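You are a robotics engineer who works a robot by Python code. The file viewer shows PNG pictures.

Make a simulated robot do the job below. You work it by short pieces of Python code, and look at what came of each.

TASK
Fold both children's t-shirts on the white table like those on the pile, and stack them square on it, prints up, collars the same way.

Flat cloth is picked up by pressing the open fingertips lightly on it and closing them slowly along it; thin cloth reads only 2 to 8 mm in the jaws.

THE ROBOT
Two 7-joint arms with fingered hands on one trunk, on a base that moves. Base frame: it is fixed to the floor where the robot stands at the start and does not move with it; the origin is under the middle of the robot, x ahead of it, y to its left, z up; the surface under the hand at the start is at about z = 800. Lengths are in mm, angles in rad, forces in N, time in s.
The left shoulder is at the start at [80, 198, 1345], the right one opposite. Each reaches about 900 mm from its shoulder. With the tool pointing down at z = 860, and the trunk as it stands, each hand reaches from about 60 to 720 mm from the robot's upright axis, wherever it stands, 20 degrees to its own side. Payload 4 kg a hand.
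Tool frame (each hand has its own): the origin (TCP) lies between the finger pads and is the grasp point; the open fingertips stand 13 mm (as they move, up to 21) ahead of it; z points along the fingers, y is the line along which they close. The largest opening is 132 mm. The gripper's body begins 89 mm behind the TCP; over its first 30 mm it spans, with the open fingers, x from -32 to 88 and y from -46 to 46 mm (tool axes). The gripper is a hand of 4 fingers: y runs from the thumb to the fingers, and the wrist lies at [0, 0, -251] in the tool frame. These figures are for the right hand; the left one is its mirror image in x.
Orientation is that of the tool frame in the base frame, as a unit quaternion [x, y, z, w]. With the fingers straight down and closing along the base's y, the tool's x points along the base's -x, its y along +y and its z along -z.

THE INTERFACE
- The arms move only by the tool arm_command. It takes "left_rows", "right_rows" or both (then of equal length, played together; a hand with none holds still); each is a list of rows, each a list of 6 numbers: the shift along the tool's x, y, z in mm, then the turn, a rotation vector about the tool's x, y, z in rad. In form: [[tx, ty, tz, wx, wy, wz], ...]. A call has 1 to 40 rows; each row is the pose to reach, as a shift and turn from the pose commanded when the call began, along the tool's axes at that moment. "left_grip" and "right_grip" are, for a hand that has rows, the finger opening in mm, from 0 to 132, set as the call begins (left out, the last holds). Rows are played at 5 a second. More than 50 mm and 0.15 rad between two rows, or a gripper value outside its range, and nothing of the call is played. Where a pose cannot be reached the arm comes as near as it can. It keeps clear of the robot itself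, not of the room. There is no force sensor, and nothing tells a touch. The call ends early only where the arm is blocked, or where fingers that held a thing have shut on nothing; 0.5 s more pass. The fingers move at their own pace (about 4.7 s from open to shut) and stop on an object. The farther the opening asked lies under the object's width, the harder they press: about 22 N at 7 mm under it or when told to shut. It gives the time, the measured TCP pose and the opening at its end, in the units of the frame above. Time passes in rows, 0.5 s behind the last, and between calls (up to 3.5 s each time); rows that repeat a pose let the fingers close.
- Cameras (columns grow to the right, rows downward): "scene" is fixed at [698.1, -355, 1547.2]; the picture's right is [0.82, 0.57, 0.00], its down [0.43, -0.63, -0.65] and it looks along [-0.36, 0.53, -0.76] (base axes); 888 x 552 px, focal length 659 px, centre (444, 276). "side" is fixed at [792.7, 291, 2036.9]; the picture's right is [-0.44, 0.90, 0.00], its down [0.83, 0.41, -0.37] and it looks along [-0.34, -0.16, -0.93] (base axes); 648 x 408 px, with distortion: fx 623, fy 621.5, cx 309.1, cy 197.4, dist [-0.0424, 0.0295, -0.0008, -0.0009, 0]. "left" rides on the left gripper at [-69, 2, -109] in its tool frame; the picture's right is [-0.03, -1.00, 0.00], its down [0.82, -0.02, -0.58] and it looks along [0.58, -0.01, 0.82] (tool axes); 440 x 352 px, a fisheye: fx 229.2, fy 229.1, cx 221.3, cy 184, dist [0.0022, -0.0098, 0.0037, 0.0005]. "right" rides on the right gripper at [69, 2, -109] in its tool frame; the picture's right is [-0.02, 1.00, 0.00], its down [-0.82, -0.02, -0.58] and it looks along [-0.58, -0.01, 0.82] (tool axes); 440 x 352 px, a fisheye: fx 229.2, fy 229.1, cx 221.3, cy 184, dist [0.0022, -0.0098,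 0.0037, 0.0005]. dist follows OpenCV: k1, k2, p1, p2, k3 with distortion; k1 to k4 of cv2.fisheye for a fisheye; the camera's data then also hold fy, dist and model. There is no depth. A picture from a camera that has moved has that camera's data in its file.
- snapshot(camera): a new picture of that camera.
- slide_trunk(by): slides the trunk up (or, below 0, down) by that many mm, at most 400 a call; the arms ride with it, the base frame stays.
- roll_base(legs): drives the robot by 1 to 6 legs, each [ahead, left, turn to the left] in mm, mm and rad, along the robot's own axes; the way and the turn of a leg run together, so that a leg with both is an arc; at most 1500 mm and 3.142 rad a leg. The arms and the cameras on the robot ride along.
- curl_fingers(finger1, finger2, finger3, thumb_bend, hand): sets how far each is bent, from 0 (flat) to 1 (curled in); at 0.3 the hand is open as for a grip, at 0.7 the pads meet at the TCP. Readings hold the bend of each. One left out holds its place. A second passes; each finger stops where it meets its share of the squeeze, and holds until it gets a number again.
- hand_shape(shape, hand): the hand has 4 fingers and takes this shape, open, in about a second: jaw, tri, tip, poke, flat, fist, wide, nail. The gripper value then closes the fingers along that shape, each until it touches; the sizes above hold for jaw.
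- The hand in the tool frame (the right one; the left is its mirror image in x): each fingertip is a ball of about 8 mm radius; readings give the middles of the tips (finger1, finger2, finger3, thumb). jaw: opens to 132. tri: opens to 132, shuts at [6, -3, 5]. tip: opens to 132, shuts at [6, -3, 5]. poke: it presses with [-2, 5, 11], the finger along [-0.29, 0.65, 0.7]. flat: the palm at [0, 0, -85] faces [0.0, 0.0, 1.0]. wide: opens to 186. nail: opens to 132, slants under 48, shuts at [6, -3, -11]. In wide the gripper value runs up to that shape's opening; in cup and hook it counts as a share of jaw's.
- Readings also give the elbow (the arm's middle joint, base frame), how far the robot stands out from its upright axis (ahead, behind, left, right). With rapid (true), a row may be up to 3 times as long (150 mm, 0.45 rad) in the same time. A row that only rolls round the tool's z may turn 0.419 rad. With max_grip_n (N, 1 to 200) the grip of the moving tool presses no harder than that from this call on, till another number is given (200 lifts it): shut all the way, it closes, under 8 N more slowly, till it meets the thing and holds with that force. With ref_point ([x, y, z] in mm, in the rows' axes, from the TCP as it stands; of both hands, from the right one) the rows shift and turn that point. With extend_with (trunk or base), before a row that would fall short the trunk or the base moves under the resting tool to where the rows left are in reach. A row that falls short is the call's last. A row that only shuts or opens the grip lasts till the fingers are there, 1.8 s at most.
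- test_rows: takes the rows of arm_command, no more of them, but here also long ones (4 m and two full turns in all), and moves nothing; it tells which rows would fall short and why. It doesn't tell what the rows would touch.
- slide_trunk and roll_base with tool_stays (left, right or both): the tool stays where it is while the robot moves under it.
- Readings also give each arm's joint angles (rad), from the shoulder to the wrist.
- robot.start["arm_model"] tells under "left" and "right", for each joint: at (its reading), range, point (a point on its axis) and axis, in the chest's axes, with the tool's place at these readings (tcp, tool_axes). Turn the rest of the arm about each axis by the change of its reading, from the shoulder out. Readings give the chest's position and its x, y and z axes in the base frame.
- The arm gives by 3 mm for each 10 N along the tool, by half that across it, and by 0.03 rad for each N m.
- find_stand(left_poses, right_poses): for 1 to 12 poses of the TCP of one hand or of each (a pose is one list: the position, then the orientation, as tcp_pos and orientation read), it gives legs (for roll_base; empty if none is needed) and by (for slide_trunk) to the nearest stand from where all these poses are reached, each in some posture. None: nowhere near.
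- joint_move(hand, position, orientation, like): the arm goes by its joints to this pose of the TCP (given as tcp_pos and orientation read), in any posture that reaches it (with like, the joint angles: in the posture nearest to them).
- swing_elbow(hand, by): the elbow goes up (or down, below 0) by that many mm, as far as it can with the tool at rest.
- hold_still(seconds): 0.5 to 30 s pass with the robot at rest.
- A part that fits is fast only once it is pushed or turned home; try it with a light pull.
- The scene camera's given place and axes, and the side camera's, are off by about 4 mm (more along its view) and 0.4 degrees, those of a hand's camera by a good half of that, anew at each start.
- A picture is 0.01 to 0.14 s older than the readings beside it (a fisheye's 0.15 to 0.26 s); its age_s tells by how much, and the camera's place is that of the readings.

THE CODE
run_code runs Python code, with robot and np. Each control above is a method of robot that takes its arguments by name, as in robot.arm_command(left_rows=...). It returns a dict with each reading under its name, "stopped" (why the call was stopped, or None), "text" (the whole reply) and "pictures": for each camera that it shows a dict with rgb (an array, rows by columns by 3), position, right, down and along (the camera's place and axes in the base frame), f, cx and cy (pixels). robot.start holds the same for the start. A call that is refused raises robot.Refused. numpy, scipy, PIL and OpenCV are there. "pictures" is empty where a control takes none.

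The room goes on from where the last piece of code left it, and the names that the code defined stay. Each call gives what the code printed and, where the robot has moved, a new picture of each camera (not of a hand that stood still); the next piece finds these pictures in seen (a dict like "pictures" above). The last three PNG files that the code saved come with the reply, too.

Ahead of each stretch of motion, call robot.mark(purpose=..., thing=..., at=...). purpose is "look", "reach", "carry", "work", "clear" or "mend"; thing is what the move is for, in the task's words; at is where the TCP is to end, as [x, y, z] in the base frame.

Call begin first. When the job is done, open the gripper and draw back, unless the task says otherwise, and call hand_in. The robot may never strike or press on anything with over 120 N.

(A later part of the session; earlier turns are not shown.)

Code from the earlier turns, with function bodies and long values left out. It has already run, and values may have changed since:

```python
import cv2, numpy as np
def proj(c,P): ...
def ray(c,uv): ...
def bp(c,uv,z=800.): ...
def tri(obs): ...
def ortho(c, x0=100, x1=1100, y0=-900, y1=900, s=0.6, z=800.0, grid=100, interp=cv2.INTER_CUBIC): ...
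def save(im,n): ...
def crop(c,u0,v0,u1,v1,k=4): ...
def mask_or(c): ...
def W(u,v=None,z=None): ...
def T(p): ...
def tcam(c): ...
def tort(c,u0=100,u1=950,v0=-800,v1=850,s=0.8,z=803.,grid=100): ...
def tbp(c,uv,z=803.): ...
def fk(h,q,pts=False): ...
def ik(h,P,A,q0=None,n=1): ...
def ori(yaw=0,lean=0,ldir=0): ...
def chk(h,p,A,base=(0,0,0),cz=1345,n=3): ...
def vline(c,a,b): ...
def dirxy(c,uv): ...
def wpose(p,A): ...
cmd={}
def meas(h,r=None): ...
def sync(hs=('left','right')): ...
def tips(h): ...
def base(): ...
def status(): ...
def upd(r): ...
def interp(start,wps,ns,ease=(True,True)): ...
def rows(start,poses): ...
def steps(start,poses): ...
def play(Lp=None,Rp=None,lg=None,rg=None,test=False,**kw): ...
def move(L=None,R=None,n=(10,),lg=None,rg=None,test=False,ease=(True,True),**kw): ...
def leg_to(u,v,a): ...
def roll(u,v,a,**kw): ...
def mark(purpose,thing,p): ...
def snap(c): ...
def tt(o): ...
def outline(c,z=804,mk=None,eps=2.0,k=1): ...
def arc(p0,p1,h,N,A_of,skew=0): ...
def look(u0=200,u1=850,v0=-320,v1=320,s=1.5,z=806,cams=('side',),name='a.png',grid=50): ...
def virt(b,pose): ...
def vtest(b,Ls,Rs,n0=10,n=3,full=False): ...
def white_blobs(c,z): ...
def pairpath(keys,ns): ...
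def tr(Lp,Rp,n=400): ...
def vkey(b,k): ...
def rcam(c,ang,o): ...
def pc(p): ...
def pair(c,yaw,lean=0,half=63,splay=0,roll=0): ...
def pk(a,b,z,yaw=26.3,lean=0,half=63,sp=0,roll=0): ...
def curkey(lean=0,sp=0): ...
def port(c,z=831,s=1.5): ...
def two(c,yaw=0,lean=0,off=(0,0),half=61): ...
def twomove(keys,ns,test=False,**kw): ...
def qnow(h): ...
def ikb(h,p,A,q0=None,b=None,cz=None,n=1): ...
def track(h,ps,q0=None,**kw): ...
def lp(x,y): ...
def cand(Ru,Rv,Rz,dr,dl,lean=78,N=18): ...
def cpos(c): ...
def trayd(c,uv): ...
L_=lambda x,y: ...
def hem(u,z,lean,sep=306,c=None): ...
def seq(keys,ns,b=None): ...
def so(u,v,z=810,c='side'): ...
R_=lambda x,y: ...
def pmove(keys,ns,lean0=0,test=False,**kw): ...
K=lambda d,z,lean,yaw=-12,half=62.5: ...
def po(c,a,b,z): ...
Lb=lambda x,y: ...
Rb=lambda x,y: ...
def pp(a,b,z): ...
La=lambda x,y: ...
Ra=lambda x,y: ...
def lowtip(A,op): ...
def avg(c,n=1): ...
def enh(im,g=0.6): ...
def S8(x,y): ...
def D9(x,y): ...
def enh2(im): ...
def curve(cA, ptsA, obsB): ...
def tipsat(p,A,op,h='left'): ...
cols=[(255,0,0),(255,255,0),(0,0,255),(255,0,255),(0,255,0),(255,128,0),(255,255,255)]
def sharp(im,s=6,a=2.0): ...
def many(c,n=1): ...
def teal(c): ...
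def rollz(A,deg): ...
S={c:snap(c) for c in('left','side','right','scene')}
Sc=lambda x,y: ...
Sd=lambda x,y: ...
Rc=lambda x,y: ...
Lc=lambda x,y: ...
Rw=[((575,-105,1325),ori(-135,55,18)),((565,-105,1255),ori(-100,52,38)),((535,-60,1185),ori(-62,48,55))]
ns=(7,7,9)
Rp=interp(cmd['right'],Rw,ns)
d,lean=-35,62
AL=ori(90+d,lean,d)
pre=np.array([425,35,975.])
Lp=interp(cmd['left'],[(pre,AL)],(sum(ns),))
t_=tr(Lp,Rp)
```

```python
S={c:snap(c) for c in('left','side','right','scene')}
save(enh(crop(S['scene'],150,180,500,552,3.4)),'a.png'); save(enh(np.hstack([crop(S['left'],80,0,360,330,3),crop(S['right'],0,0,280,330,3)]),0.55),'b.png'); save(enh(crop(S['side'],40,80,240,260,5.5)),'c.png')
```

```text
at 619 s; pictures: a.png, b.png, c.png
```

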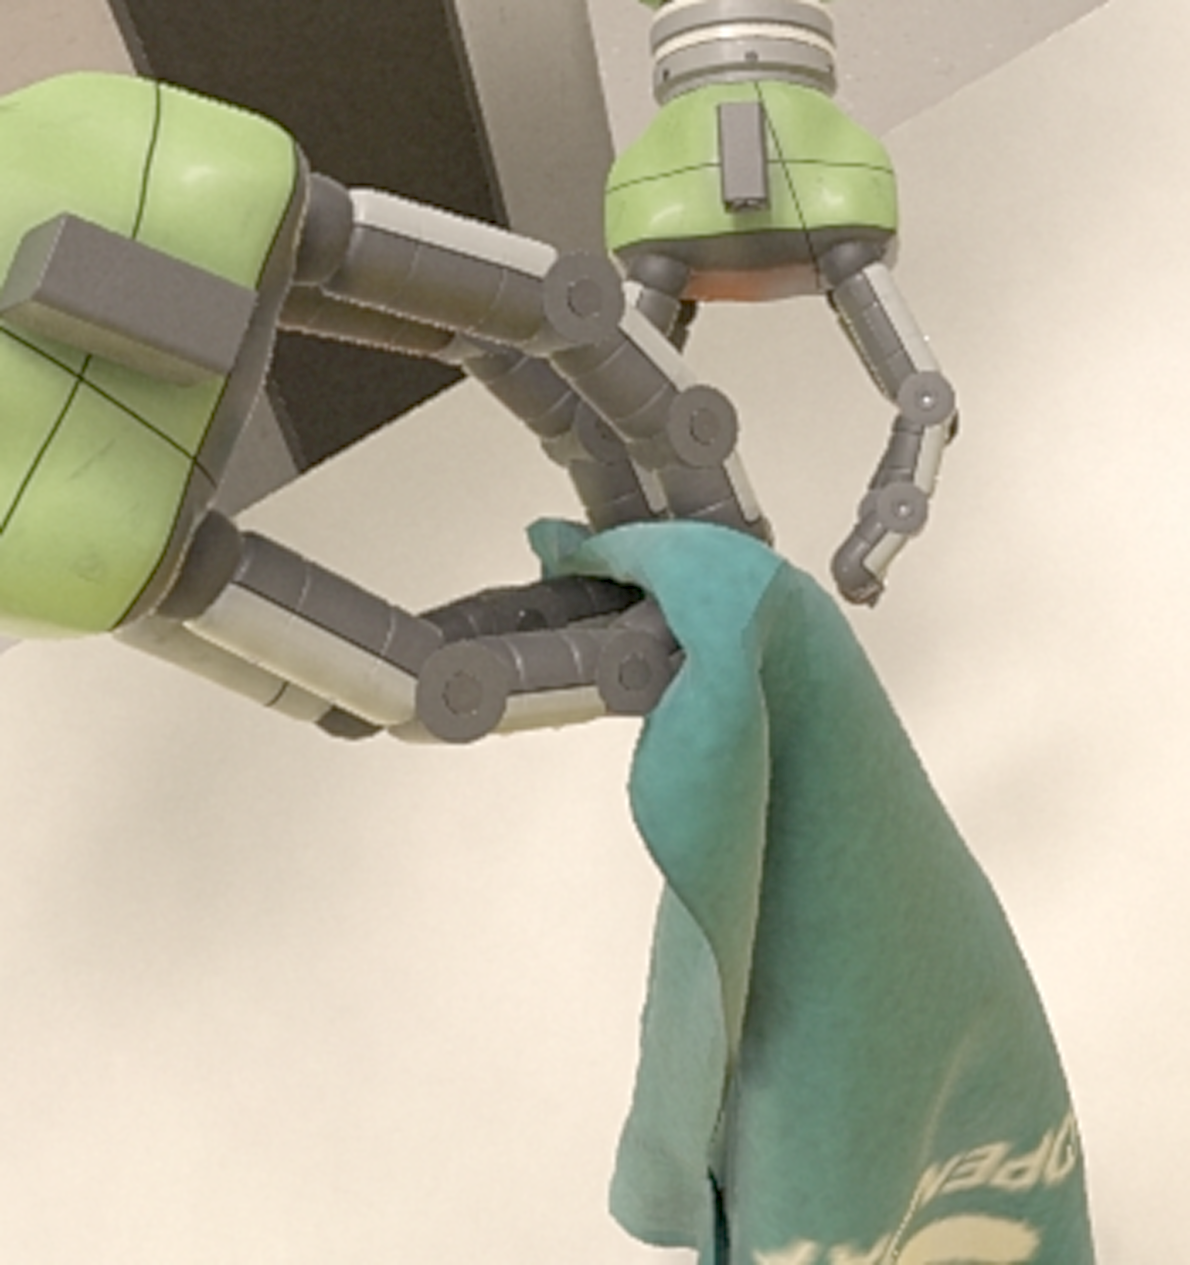

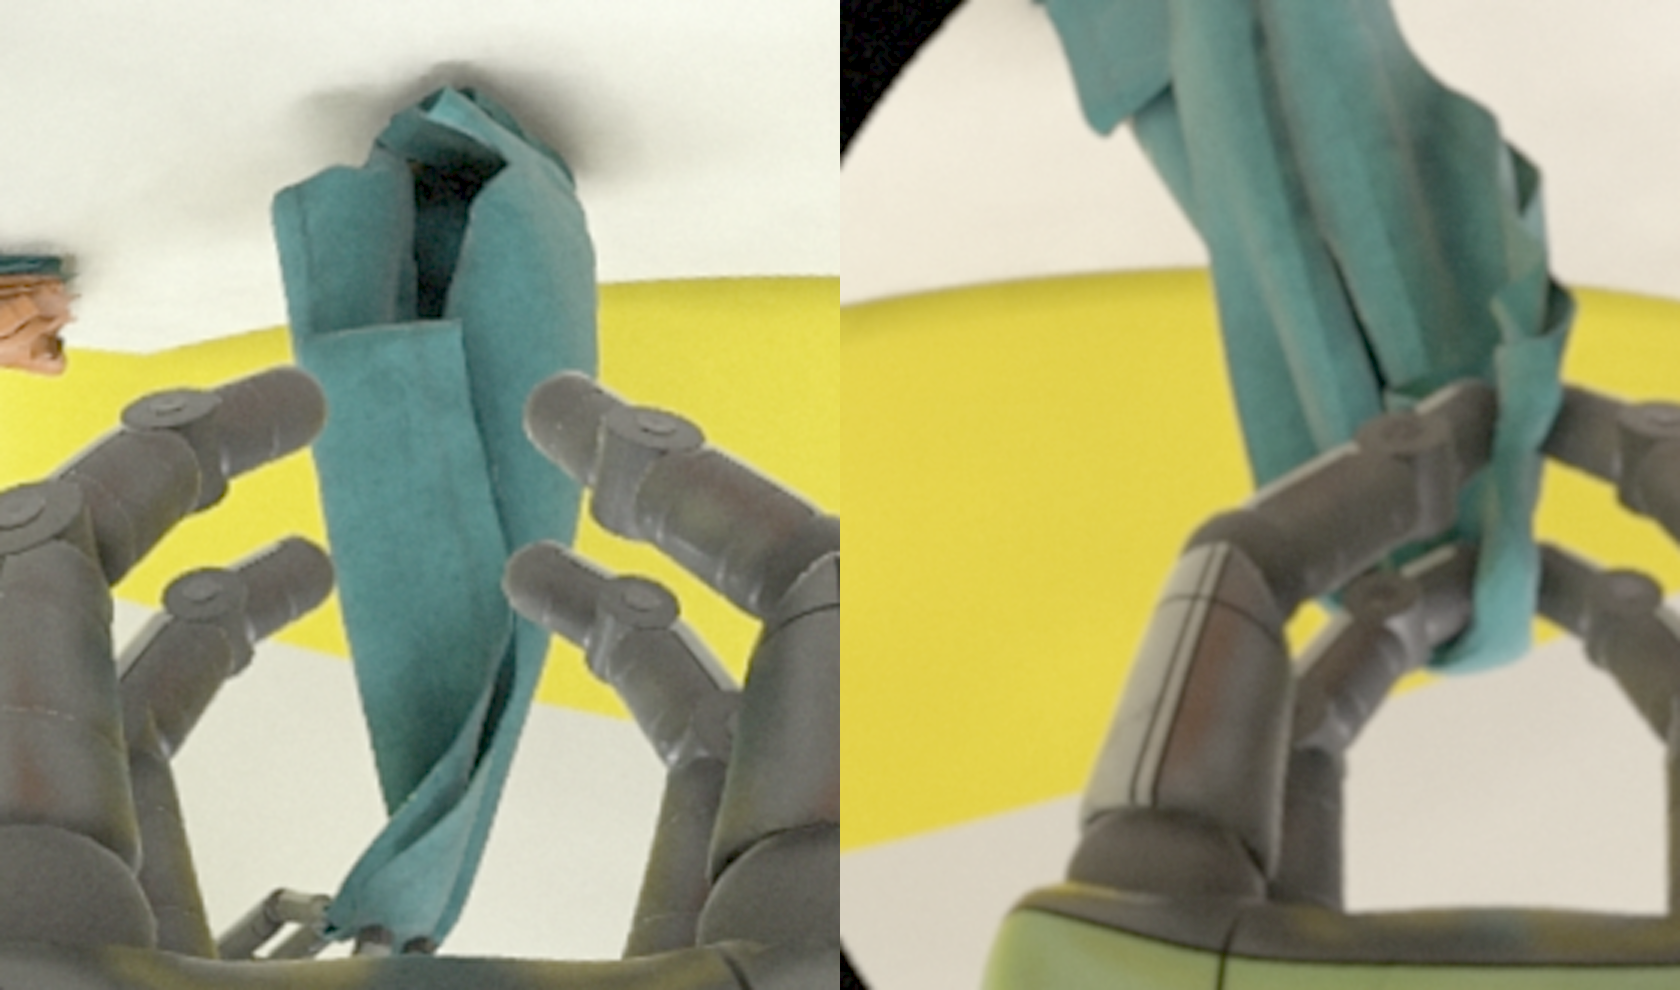

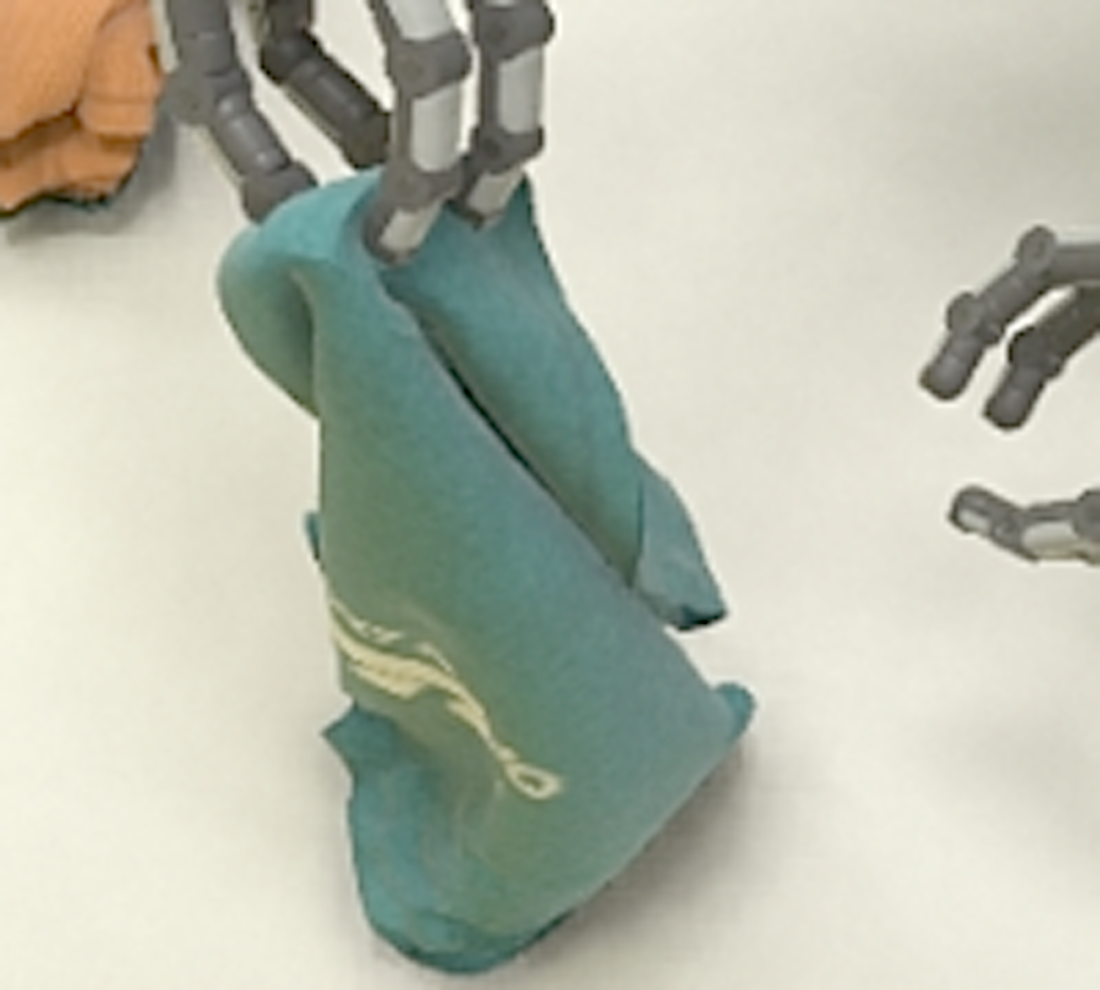

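```python
S={c:snap(c) for c in('left','side','right','scene')}
Lc=lambda x,y:(S['left'],(80+(x+.5)/3-.5,(y+.5)/3-.5)); Sd=lambda x,y:(S['side'],(40+(x+.5)/5.5-.5,80+(y+.5)/5.5-.5)); Rc=lambda x,y:(S['right'],((x-840+.5)/3-.5,(y+.5)/3-.5))
print('corner',tt([Lc(460,320),Sd(725,612)]))
print('O armpit lobe',tt([Lc(475,205),Sd(745,690)]))
ims=[]; o=cpos(S['left']); print(o)
for cam,(x0,y0,x1,y1,k) in(('side',(130,140,200,230,12)),('right',(120,0,260,110,8))):
    im=enh(crop(S[cam],x0,y0,x1,y1,k)).copy()
    for c_,p_ in zip(cols,((460,320),(300,335),(380,324),(470,400),(487,470),(505,560),(450,280))):
        d=trayd(*Lc(*p_))
        for t in range(170,300,10):
            X=o+t*d; uv=np.ravel(proj(S[cam],W(X))); q=(int((uv[0]-x0+.5)*k),int((uv[1]-y0+.5)*k)); cv2.circle(im,q,3,c_,-1)
            if t%20==0: cv2.putText(im,str(t),(q[0]+4,q[1]),0,0.45,c_,1)
        if cam=='side': print(p_,[(t,(o+t*d).round().tolist()) for t in(200,240,280)])
    ims.append(im)
save(ims[0],'a.png'); save(ims[1],'b.png'); save(sharp(crop(S['left'],160,30,290,270,6),6,1.2),'c.png')
```

```text
corner (array([517.9, -19.8, 914.8]), [array([-3. ,  1.4]), array([0.7, 1.6])])
O armpit lobe (array([526.1, -16.2, 867.5]), [array([-0.5,  0.2]), array([0.1, 0.2])])
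[316.50170839 108.9625559  964.6       ]
(460, 320) [(200, [483.0, 6.0, 923.0]), (240, [516.0, -15.0, 914.0]), (280, [549.0, -35.0, 906.0])]
(300, 335) [(200, [455.0, -30.0, 928.0]), (240, [483.0, -58.0, 920.0]), (280, [511.0, -86.0, 913.0])]
(380, 324) [(200, [470.0, -13.0, 924.0]), (240, [500.0, -37.0, 916.0]), (280, [531.0, -62.0, 908.0])]
(470, 400) [(200, [487.0, 7.0, 945.0]), (240, [522.0, -14.0, 942.0]), (280, [556.0, -34.0, 938.0])]
(487, 470) [(200, [491.0, 11.0, 966.0]), (240, [526.0, -9.0, 966.0]), (280, [561.0, -28.0, 966.0])]
(505, 560) [(200, [492.0, 17.0, 991.0]), (240, [527.0, -1.0, 997.0]), (280, [562.0, -19.0, 1002.0])]
(450, 280) [(200, [479.0, 5.0, 911.0]), (240, [511.0, -16.0, 901.0]), (280, [543.0, -37.0, 890.0])]
at 619 s; pictures: a.png, b.png, c.png
```

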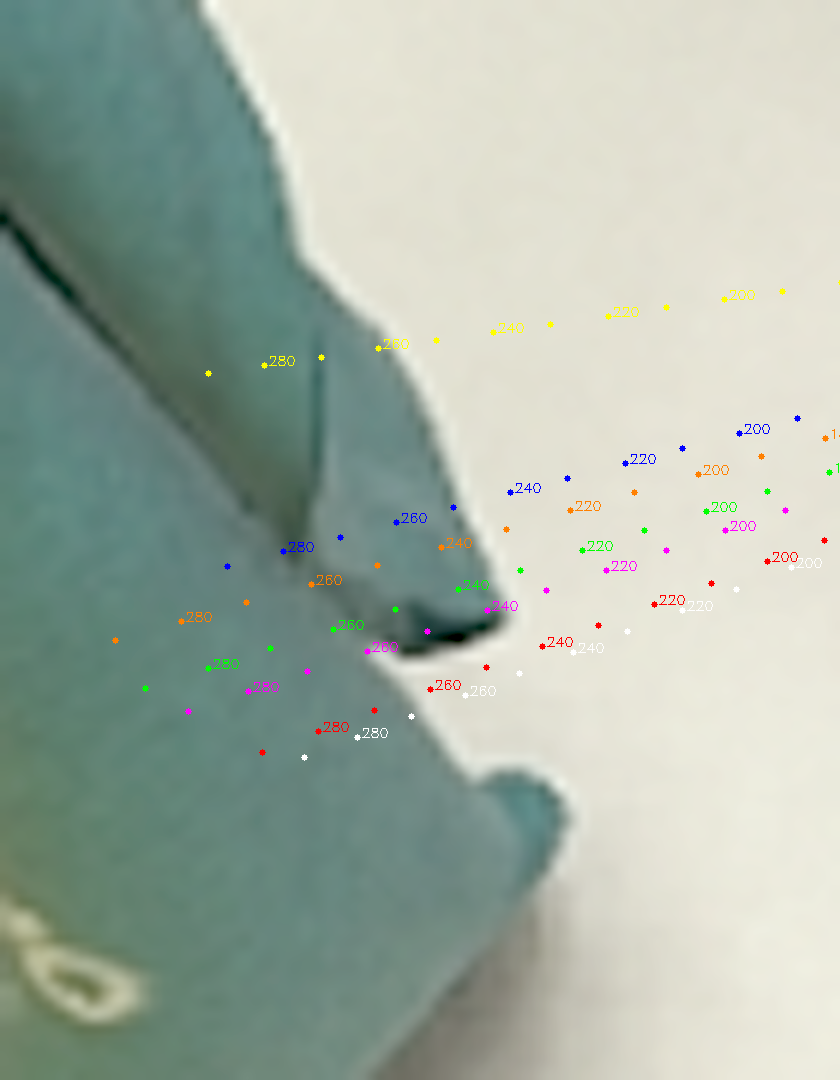

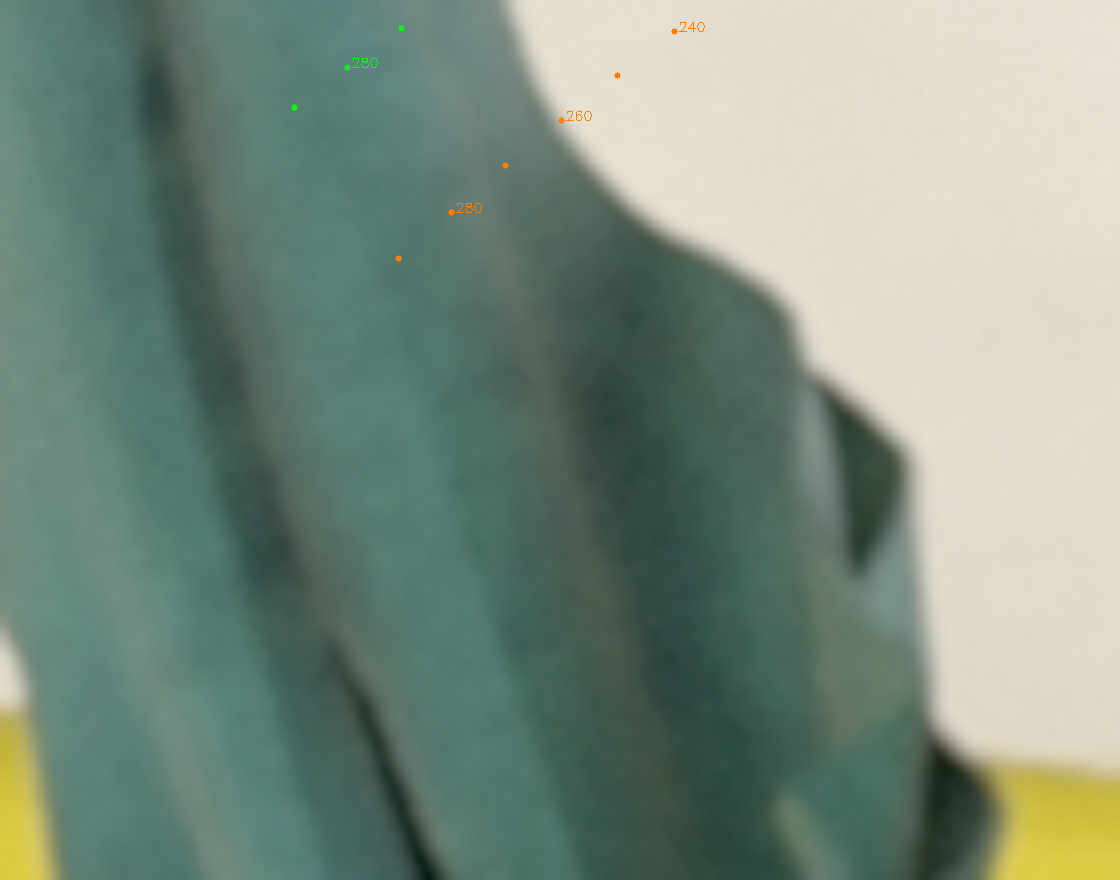

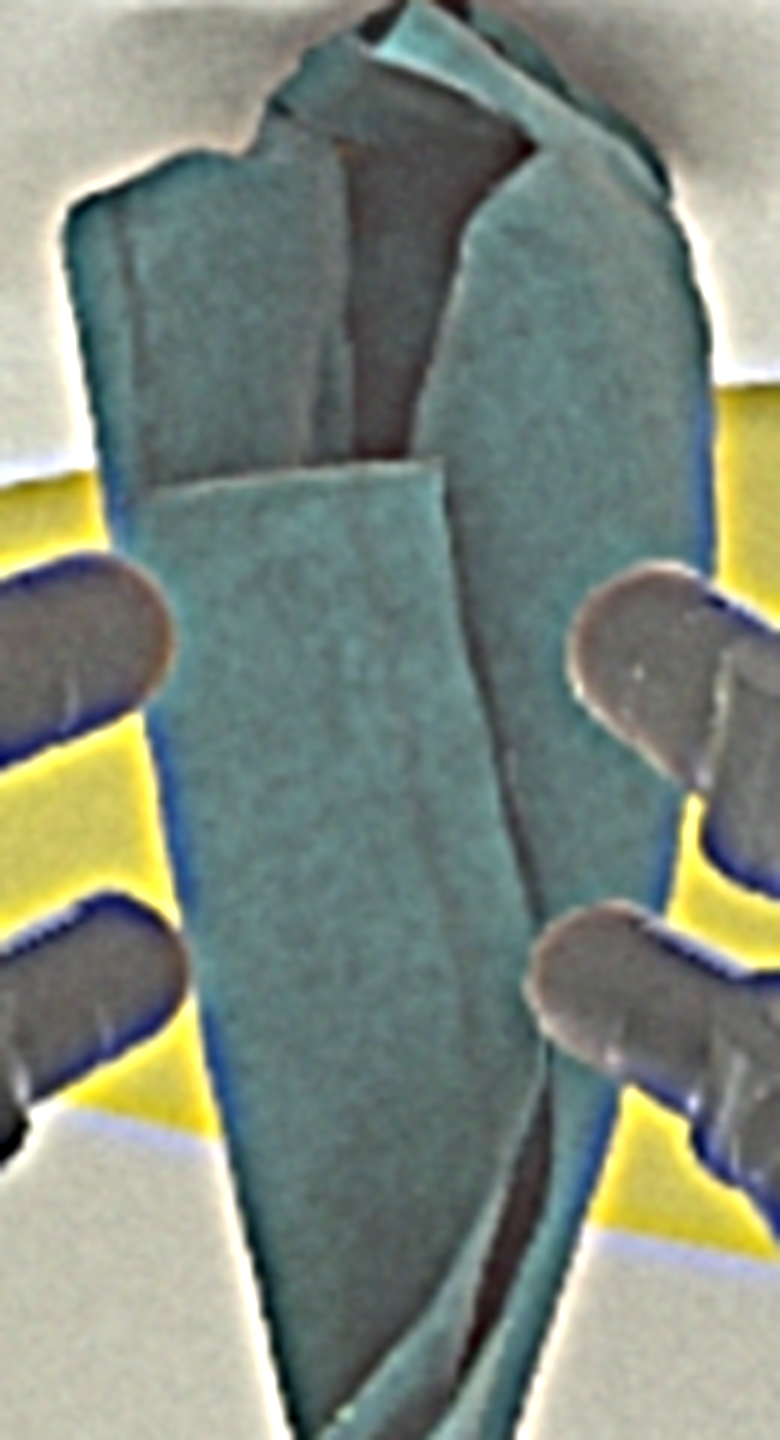

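```python
AL=ori(55,54,-35)
Lp=interp(cmd['left'],[((420,40,925),AL)],(8,)); Rp=interp(cmd['right'],[((528,-55,1118),ori(-50,45,52))],(8,))
t_=tr(Lp,Rp); print(t_)
if 'short' not in t_:
    mark('work','teal t-shirt, let the free hem corner hang clear',(400,35,1118))
    play(Lp,Rp); roll(-30,160,0); status()
```

```text
every row is in reach
t 622.7 stopped None base [-2.80850e+01  1.60178e+02  1.00000e-03] chest z 1404.2
left [290.9 133.4 926.4] err [0. 0. 0.] 0.0 grip 35.0 tipz [909.2 938.3 937.7 908.8] q [-0.96 -0.81  0.32  2.01  2.48  0.77  1.96]
right [ 398.    38.5 1121. ] err [0. 0. 0.] 0.0 grip 0.0 tipz [1105.2 1129.7 1128.1 1102. ] q [ 0.27 -0.19  0.37  2.3   2.86  2.6   0.04]
at 623 s; pictures: scene, right, left, side
```

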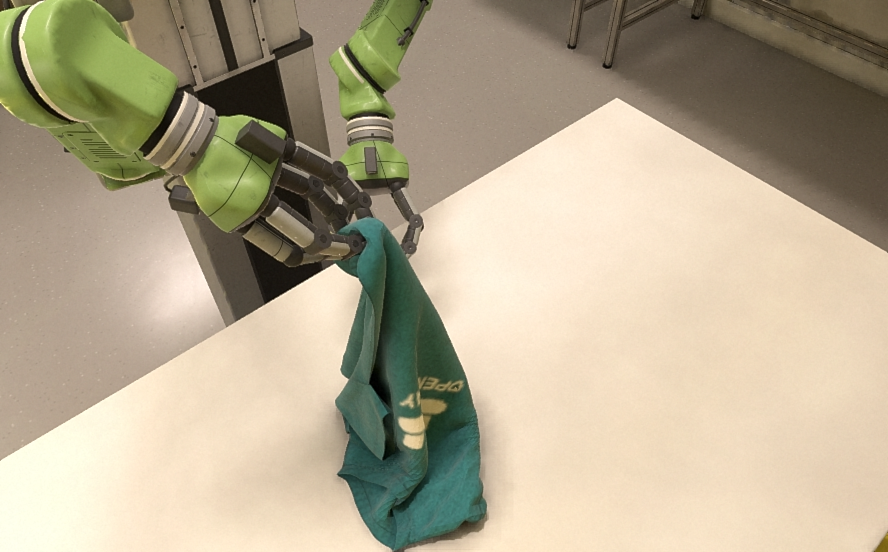

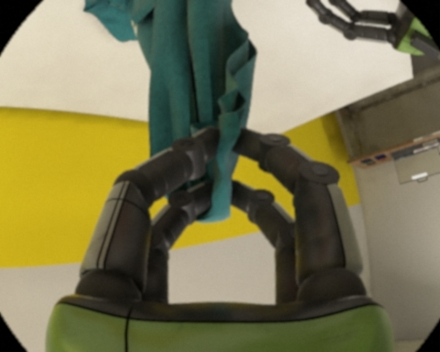

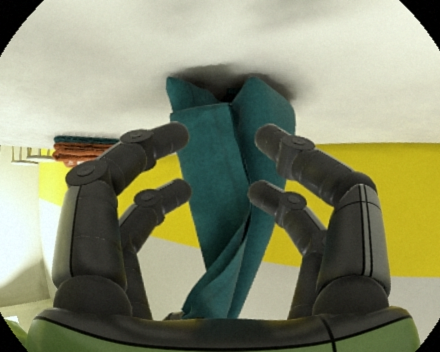

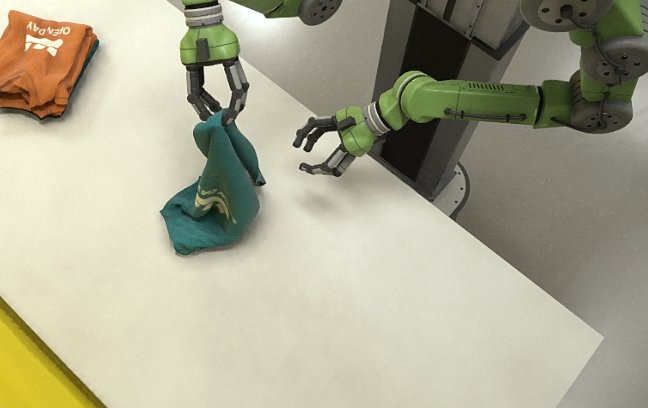

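```python
S={c:snap(c) for c in('left','side','right','scene')}
save(enh(crop(S['scene'],200,180,520,552,3.4)),'a.png'); save(sharp(crop(S['left'],130,10,320,290,5),6,1.0),'b.png'); save(enh(crop(S['side'],110,60,300,240,6)),'c.png')
```

```text
at 625 s; pictures: a.png, b.png, c.png
```

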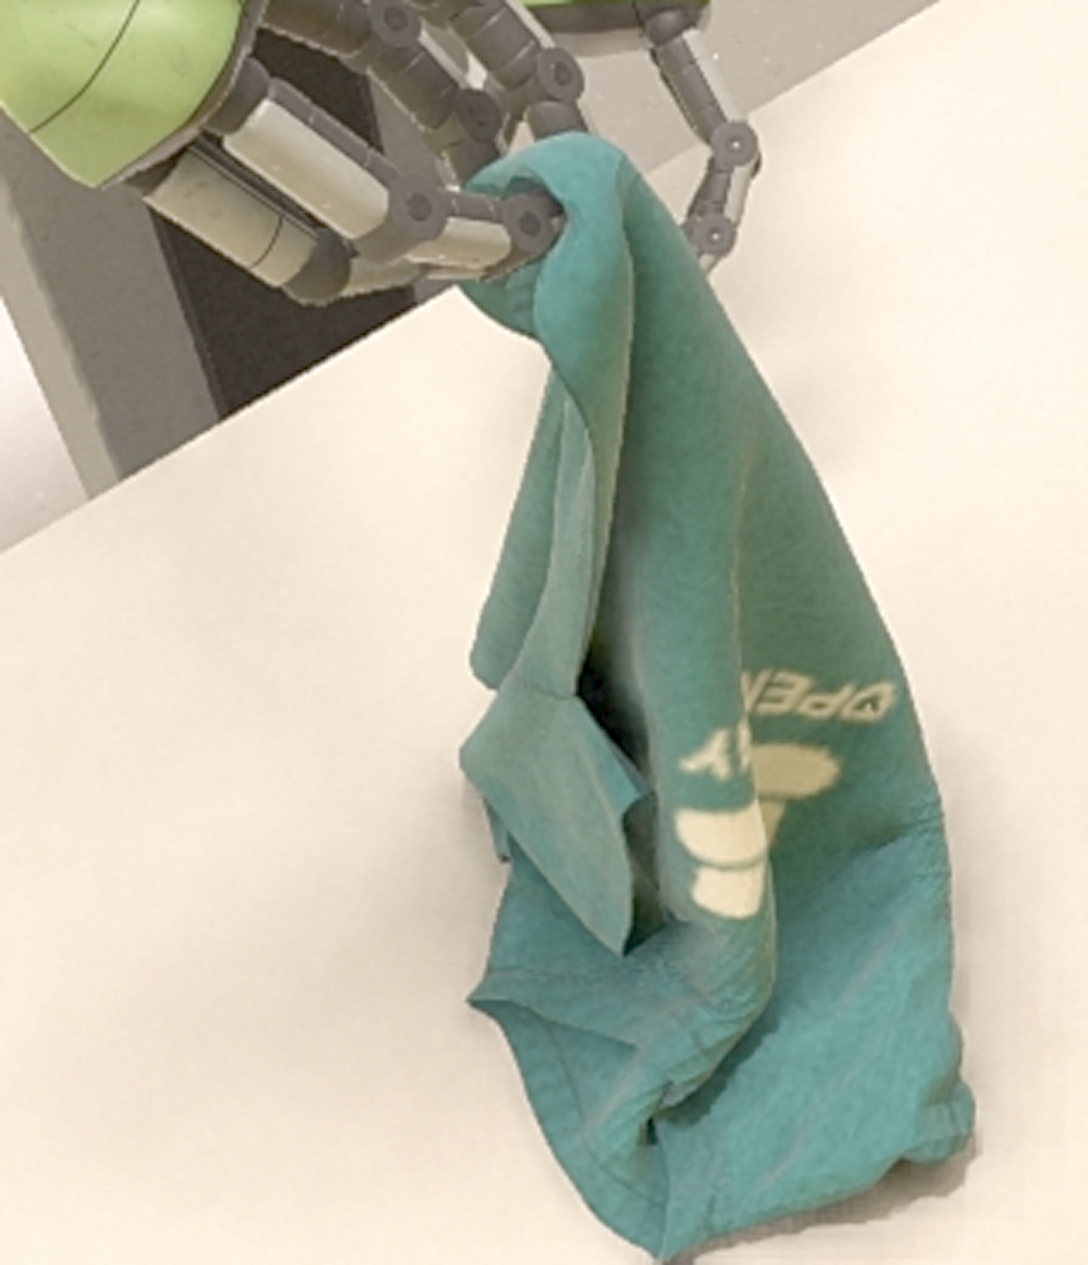

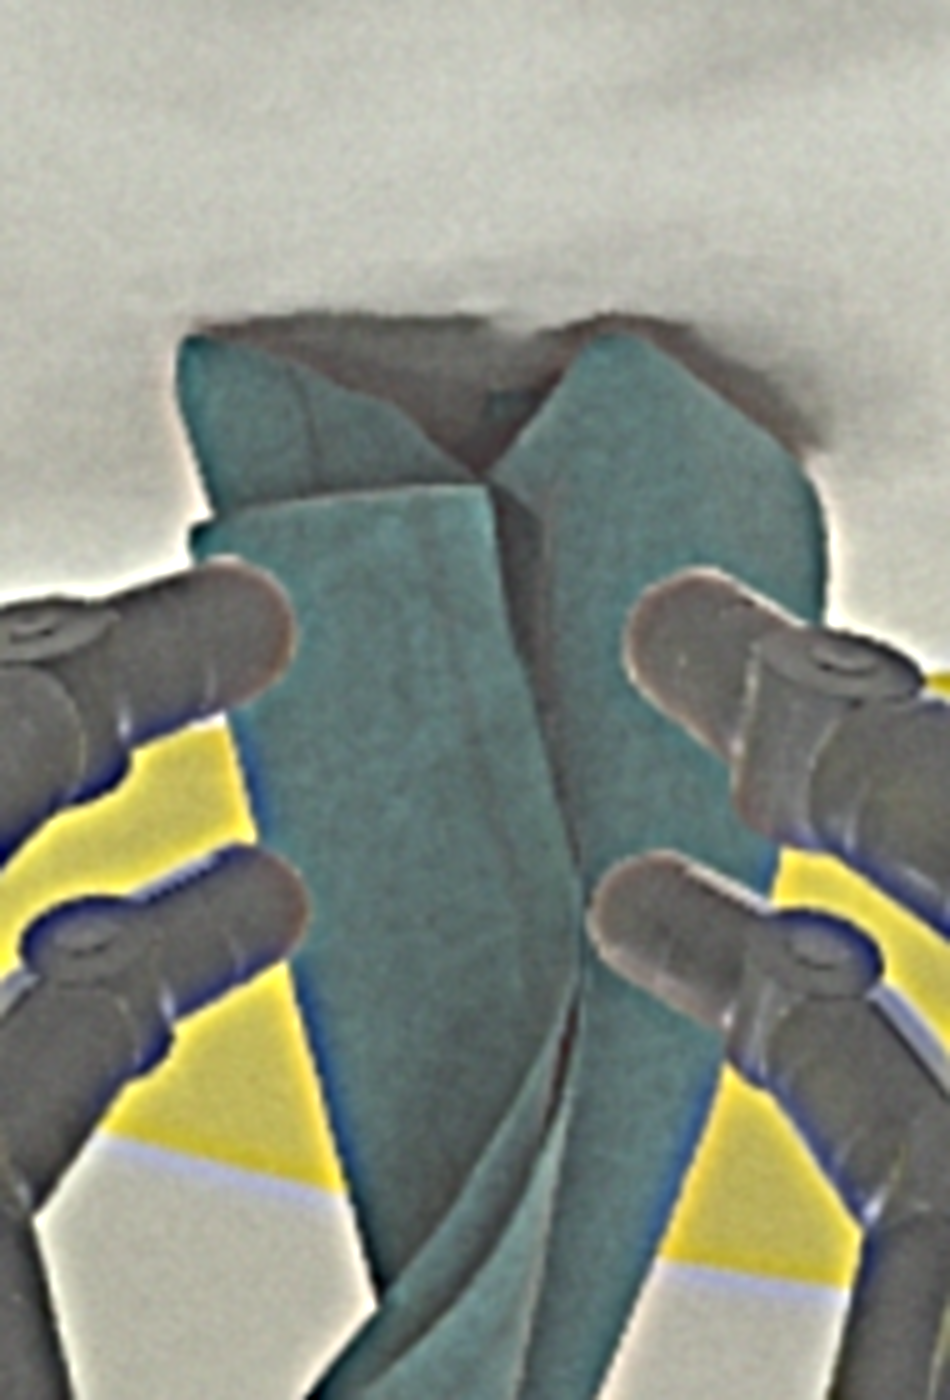

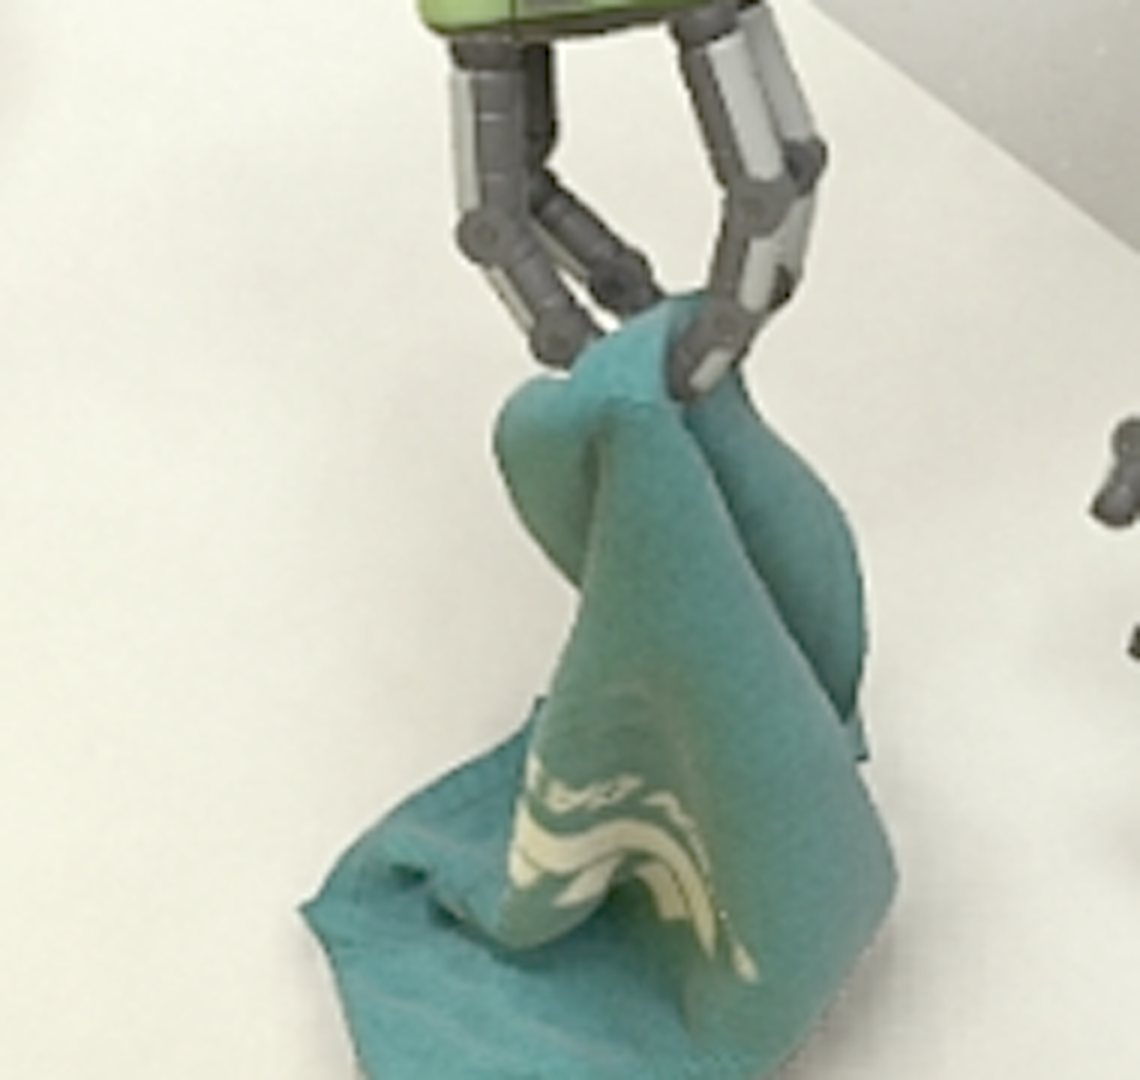

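```python
S={c:snap(c) for c in('left','side','right','scene')}
Lc=lambda x,y:(S['left'],(130+(x+.5)/5-.5,10+(y+.5)/5-.5)); Sd=lambda x,y:(S['side'],(110+(x+.5)/6-.5,60+(y+.5)/6-.5)); Sc=lambda x,y:(S['scene'],(200+(x+.5)/3.4-.5,180+(y+.5)/3.4-.5))
print('corner',tt([Lc(490,487),Sd(866,760)]))
print('pleat tip',tt([Lc(205,528),Sc(475,675)]))
ims=[]; o=cpos(S['left']); print(o)
for cam,(x0,y0,x1,y1,k) in(('side',(220,130,290,220,12)),('scene',(310,310,400,420,10))):
    im=enh(crop(S[cam],x0,y0,x1,y1,k)).copy()
    for c_,p_ in zip(cols,((490,487),(215,525),(350,495),(510,630),(545,750),(240,690),(545,530))):
        d=trayd(*Lc(*p_))
        for t in range(190,300,10):
            X=o+t*d; uv=np.ravel(proj(S[cam],W(X))); q=(int((uv[0]-x0+.5)*k),int((uv[1]-y0+.5)*k)); cv2.circle(im,q,3,c_,-1)
            if t%20==0: cv2.putText(im,str(t),(q[0]+4,q[1]),0,0.45,c_,1)
        if cam=='side': print(p_,[(t,(o+t*d).round().tolist()) for t in(220,240,260)])
    ims.append(im)
save(ims[0],'a.png'); save(ims[1],'b.png'); save(sharp(crop(S['left'],130,10,320,290,5),6,1.0),'c.png')
```

```text
corner (array([386.8,  70. , 846. ]), [array([-2.2,  0.9]), array([0.5, 1.2])])
pleat tip (array([359.5,  15. , 851.8]), [array([ 1.7, -0.3]), array([-1.6, -0.2])])
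[184.50197592 204.01980512 933.        ]
(490, 487) [(220, [358.0, 92.0, 858.0]), (240, [374.0, 81.0, 851.0]), (260, [390.0, 71.0, 844.0])]
(215, 525) [(220, [327.0, 50.0, 867.0]), (240, [340.0, 36.0, 861.0]), (260, [353.0, 22.0, 854.0])]
(350, 495) [(220, [343.0, 70.0, 860.0]), (240, [357.0, 58.0, 853.0]), (260, [372.0, 46.0, 847.0])]
(510, 630) [(220, [367.0, 91.0, 884.0]), (240, [383.0, 81.0, 880.0]), (260, [400.0, 70.0, 875.0])]
(545, 750) [(220, [374.0, 95.0, 907.0]), (240, [391.0, 85.0, 904.0]), (260, [408.0, 75.0, 902.0])]
(240, 690) [(220, [337.0, 50.0, 897.0]), (240, [351.0, 36.0, 894.0]), (260, [365.0, 22.0, 890.0])]
(545, 530) [(220, [366.0, 99.0, 865.0]), (240, [382.0, 90.0, 859.0]), (260, [399.0, 80.0, 853.0])]
at 625 s; pictures: a.png, b.png, c.png
```

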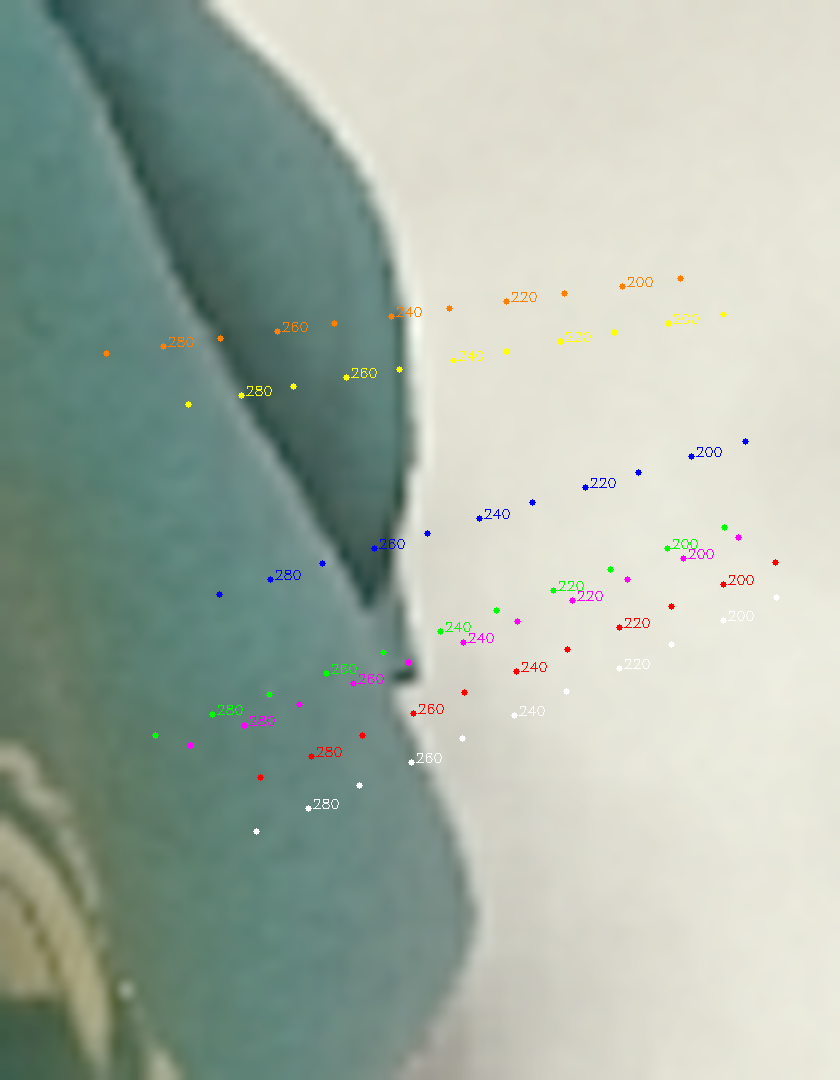

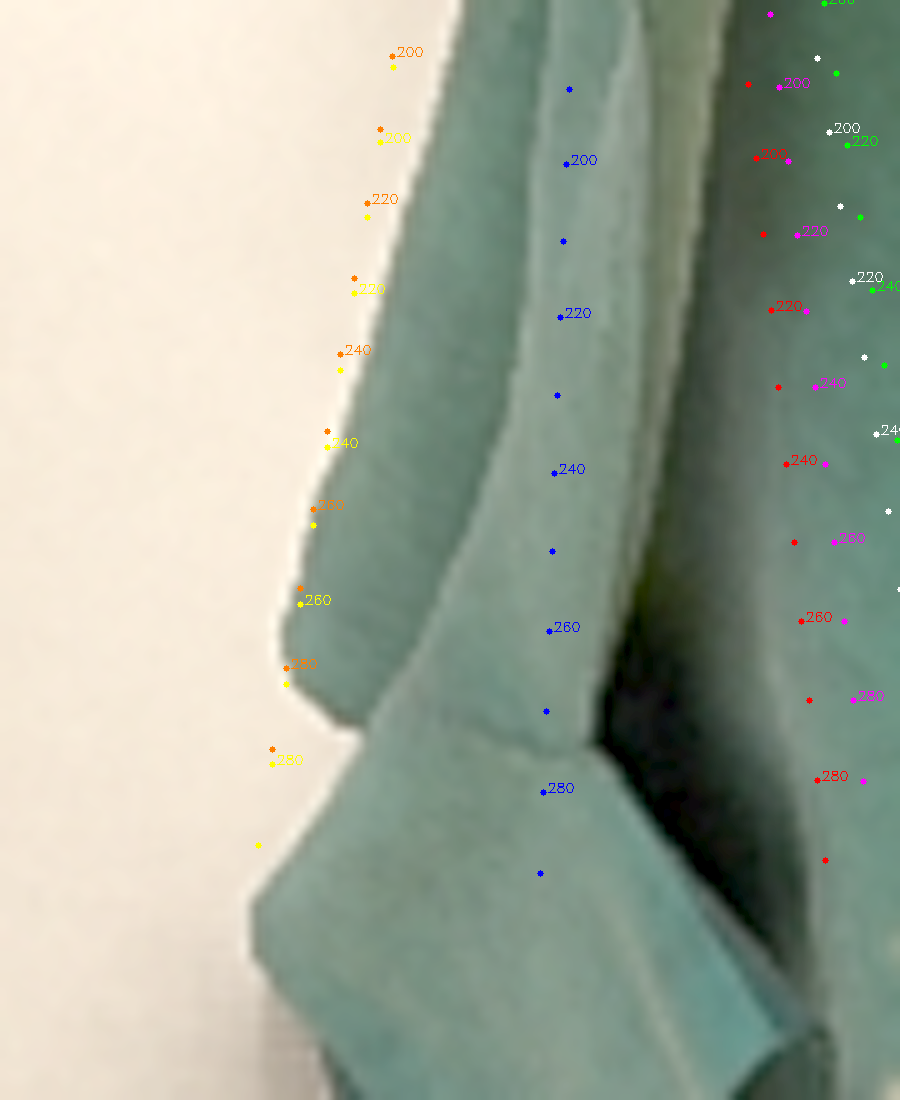

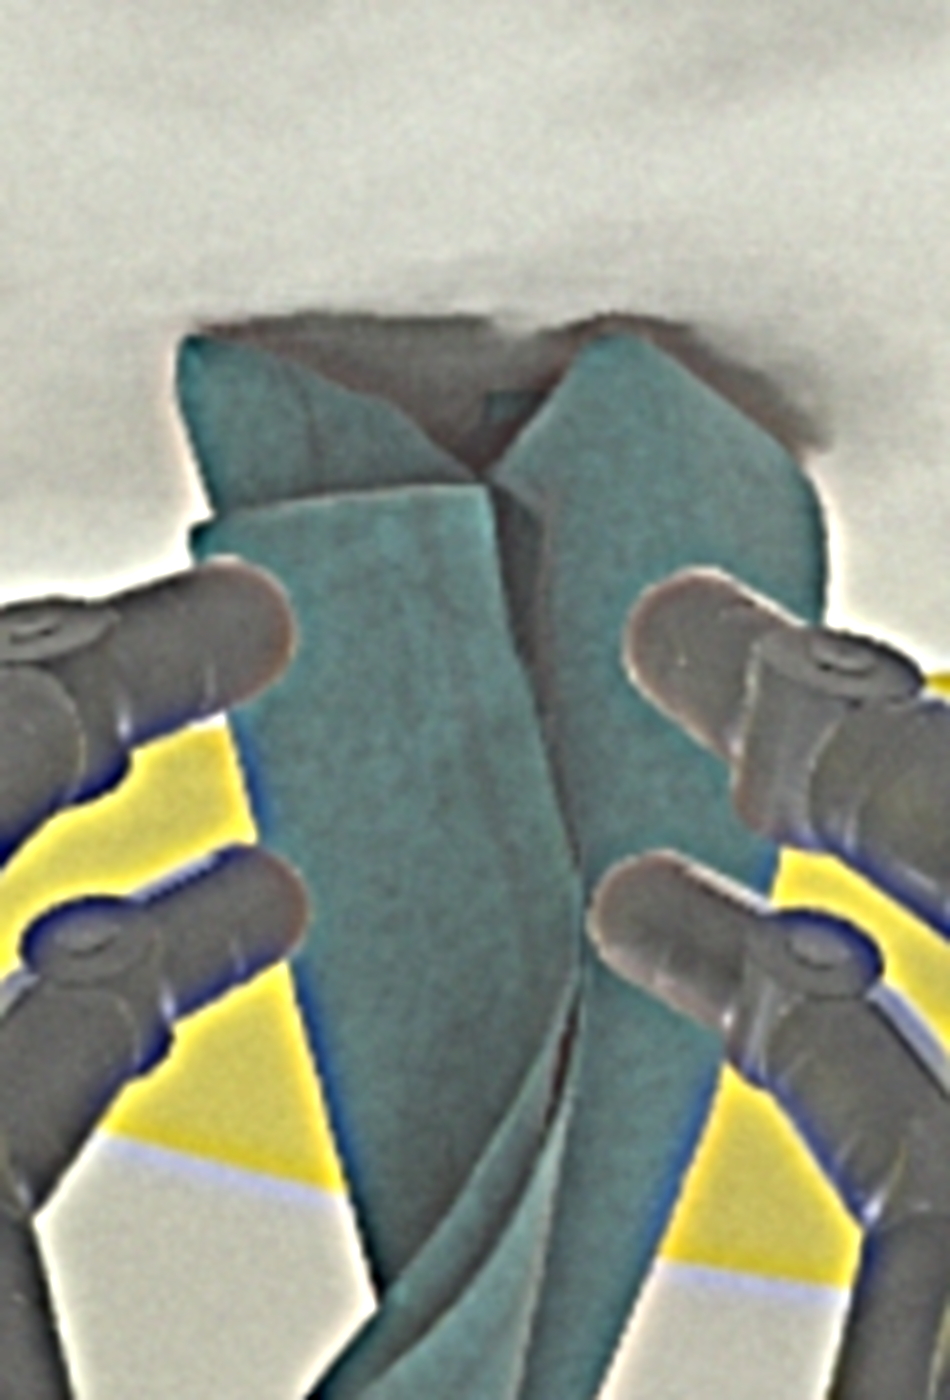

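```python
Rt=(np.array([435,20,1172.]),ori(-50,45,52))
for d,lean in((-28,82),(-28,76),(-24,80),(-28,70)):
    AL=ori(90+d,lean,d); G=np.array([418,28,930.]); f=np.array([np.cos(np.radians(d)),np.sin(np.radians(d)),0]); pre=G-60*f
    Lp=interp(cmd['left'],[(pre,AL),(G+15*f,AL)],(8,4)); Rp=interp(cmd['right'],[Rt,Rt],(8,4))
    o=track('left',Lp); print(d,lean,tr(Lp,Rp)[:150],round(max(x[0] for x in o),1),o[-1][1].round(2),(fk('left',o[-1][1],True)[2]+[base()[0],base()[1],1404]).round()[3:6].tolist())
```

```text
-28 82 left hand would fall short: row 7, 8, 9, 10, 11, 12 (row 7: joint 7 at its end (1 is at the shoulder); short by 17.0 mm and 0.052 rad 11.4 [-0.94 -0.06 -0.21  1.67  1.51  0.52  3.  ] [[39.0, 374.0, 1065.0], [92.0, 301.0, 1013.0], [212.0, 135.0, 979.0]]
-28 76 every row is in reach 0.0 [-0.93 -0.22  0.11  1.54  1.71  0.52  2.83] [[39.0, 374.0, 1069.0], [94.0, 300.0, 1020.0], [216.0, 135.0, 991.0]]
-24 80 left hand would fall short: row 8, 9, 10, 11, 12 (row 8: joint 7 at its end (1 is at the shoulder); short by 5.0 mm and 0.0 rad 2.3 [-0.99 -0.04 -0.21  1.65  1.48  0.65  3.  ] [[44.0, 368.0, 1065.0], [94.0, 293.0, 1012.0], [206.0, 122.0, 977.0]]
-28 70 every row is in reach 0.0 [-0.92 -0.26  0.2   1.57  2.05  0.59  2.46] [[40.0, 372.0, 1072.0], [98.0, 297.0, 1030.0], [223.0, 132.0, 1016.0]]
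at 625 s; pictures: scene, side
```

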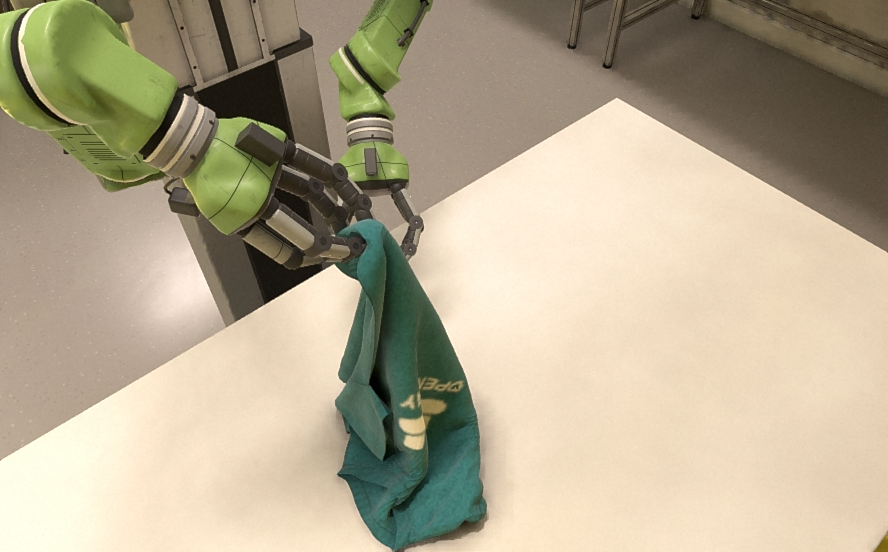

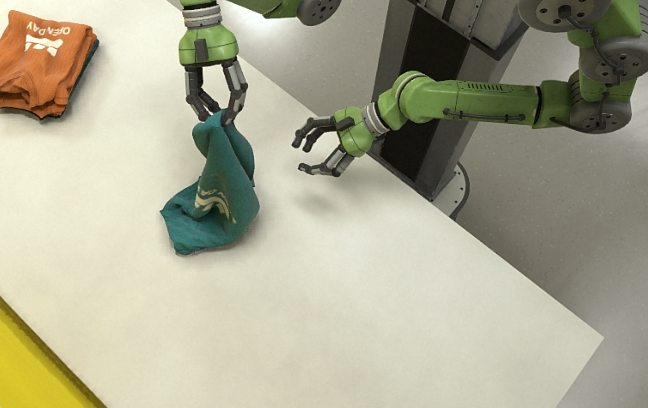

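```python
d,lean=-28,73; AL=ori(90+d,lean,d); f=np.array([np.cos(np.radians(d)),np.sin(np.radians(d)),0]); n=np.array([-f[1],f[0],0])
mid=np.array([375,47.5,860.]); G=mid+18*AL[:,0]-5*AL[:,2]; pre=G-36*f+[0,0,2]
Lp=interp(cmd['left'],[(pre,AL)],(7,)); t_=robot.test_rows(left_rows=rows(cmd['left'],Lp+[(G+15*f,AL)][:0]+interp(Lp[-1],[(G+15*f,AL)],(3,))))['text']; print(t_[:140],G,pre)
if t_.startswith('every'):
    mark('reach','teal t-shirt, free hem corner',G)
    play(Lp,None,lg=26); status()
S={c:snap(c) for c in('left','side')}
im=sharp(crop(S['left'],130,30,310,250,5),6,1.0).copy()
for p in tipsat(G,AL,26):
    uv=np.ravel(proj(S['left'],W(p))); cv2.circle(im,(int((uv[0]-130+.5)*5),int((uv[1]-30+.5)*5)),50,(255,255,0),2)
save(im,'a.png'); save(enh(crop(S['side'],220,120,320,220,9)),'b.png')
```

```text
every row is in reach
left fingertips at the last pose, as now bent (base frame): [[370.0, -81.0, 859.0], [378.0, -88.0, 893.0], [412.0, -51 [375.42484516  47.27410582 878.67534413] [343.63873182  64.17508208 880.67534413]
t 626.7 stopped None base [-2.78400e+01  1.60036e+02  1.00000e-03] chest z 1404.2
left [344.4  64.1 880.9] err [ 0.8 -0.1  0.2] 0.007 grip 25.7 tipz [861.7 895.7 896.9 862.9] q [-1.14 -0.37  0.03  1.61  1.5   0.72  3.03]
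right [ 400.4   36.7 1119.9] err [ 2.4 -1.9 -1.1] 0.004 grip 0.0 tipz [1104.1 1128.6 1126.9 1100.9] q [ 0.27 -0.19  0.37  2.3   2.86  2.6   0.04]
at 627 s; pictures: scene, left, side, a.png, b.png
```

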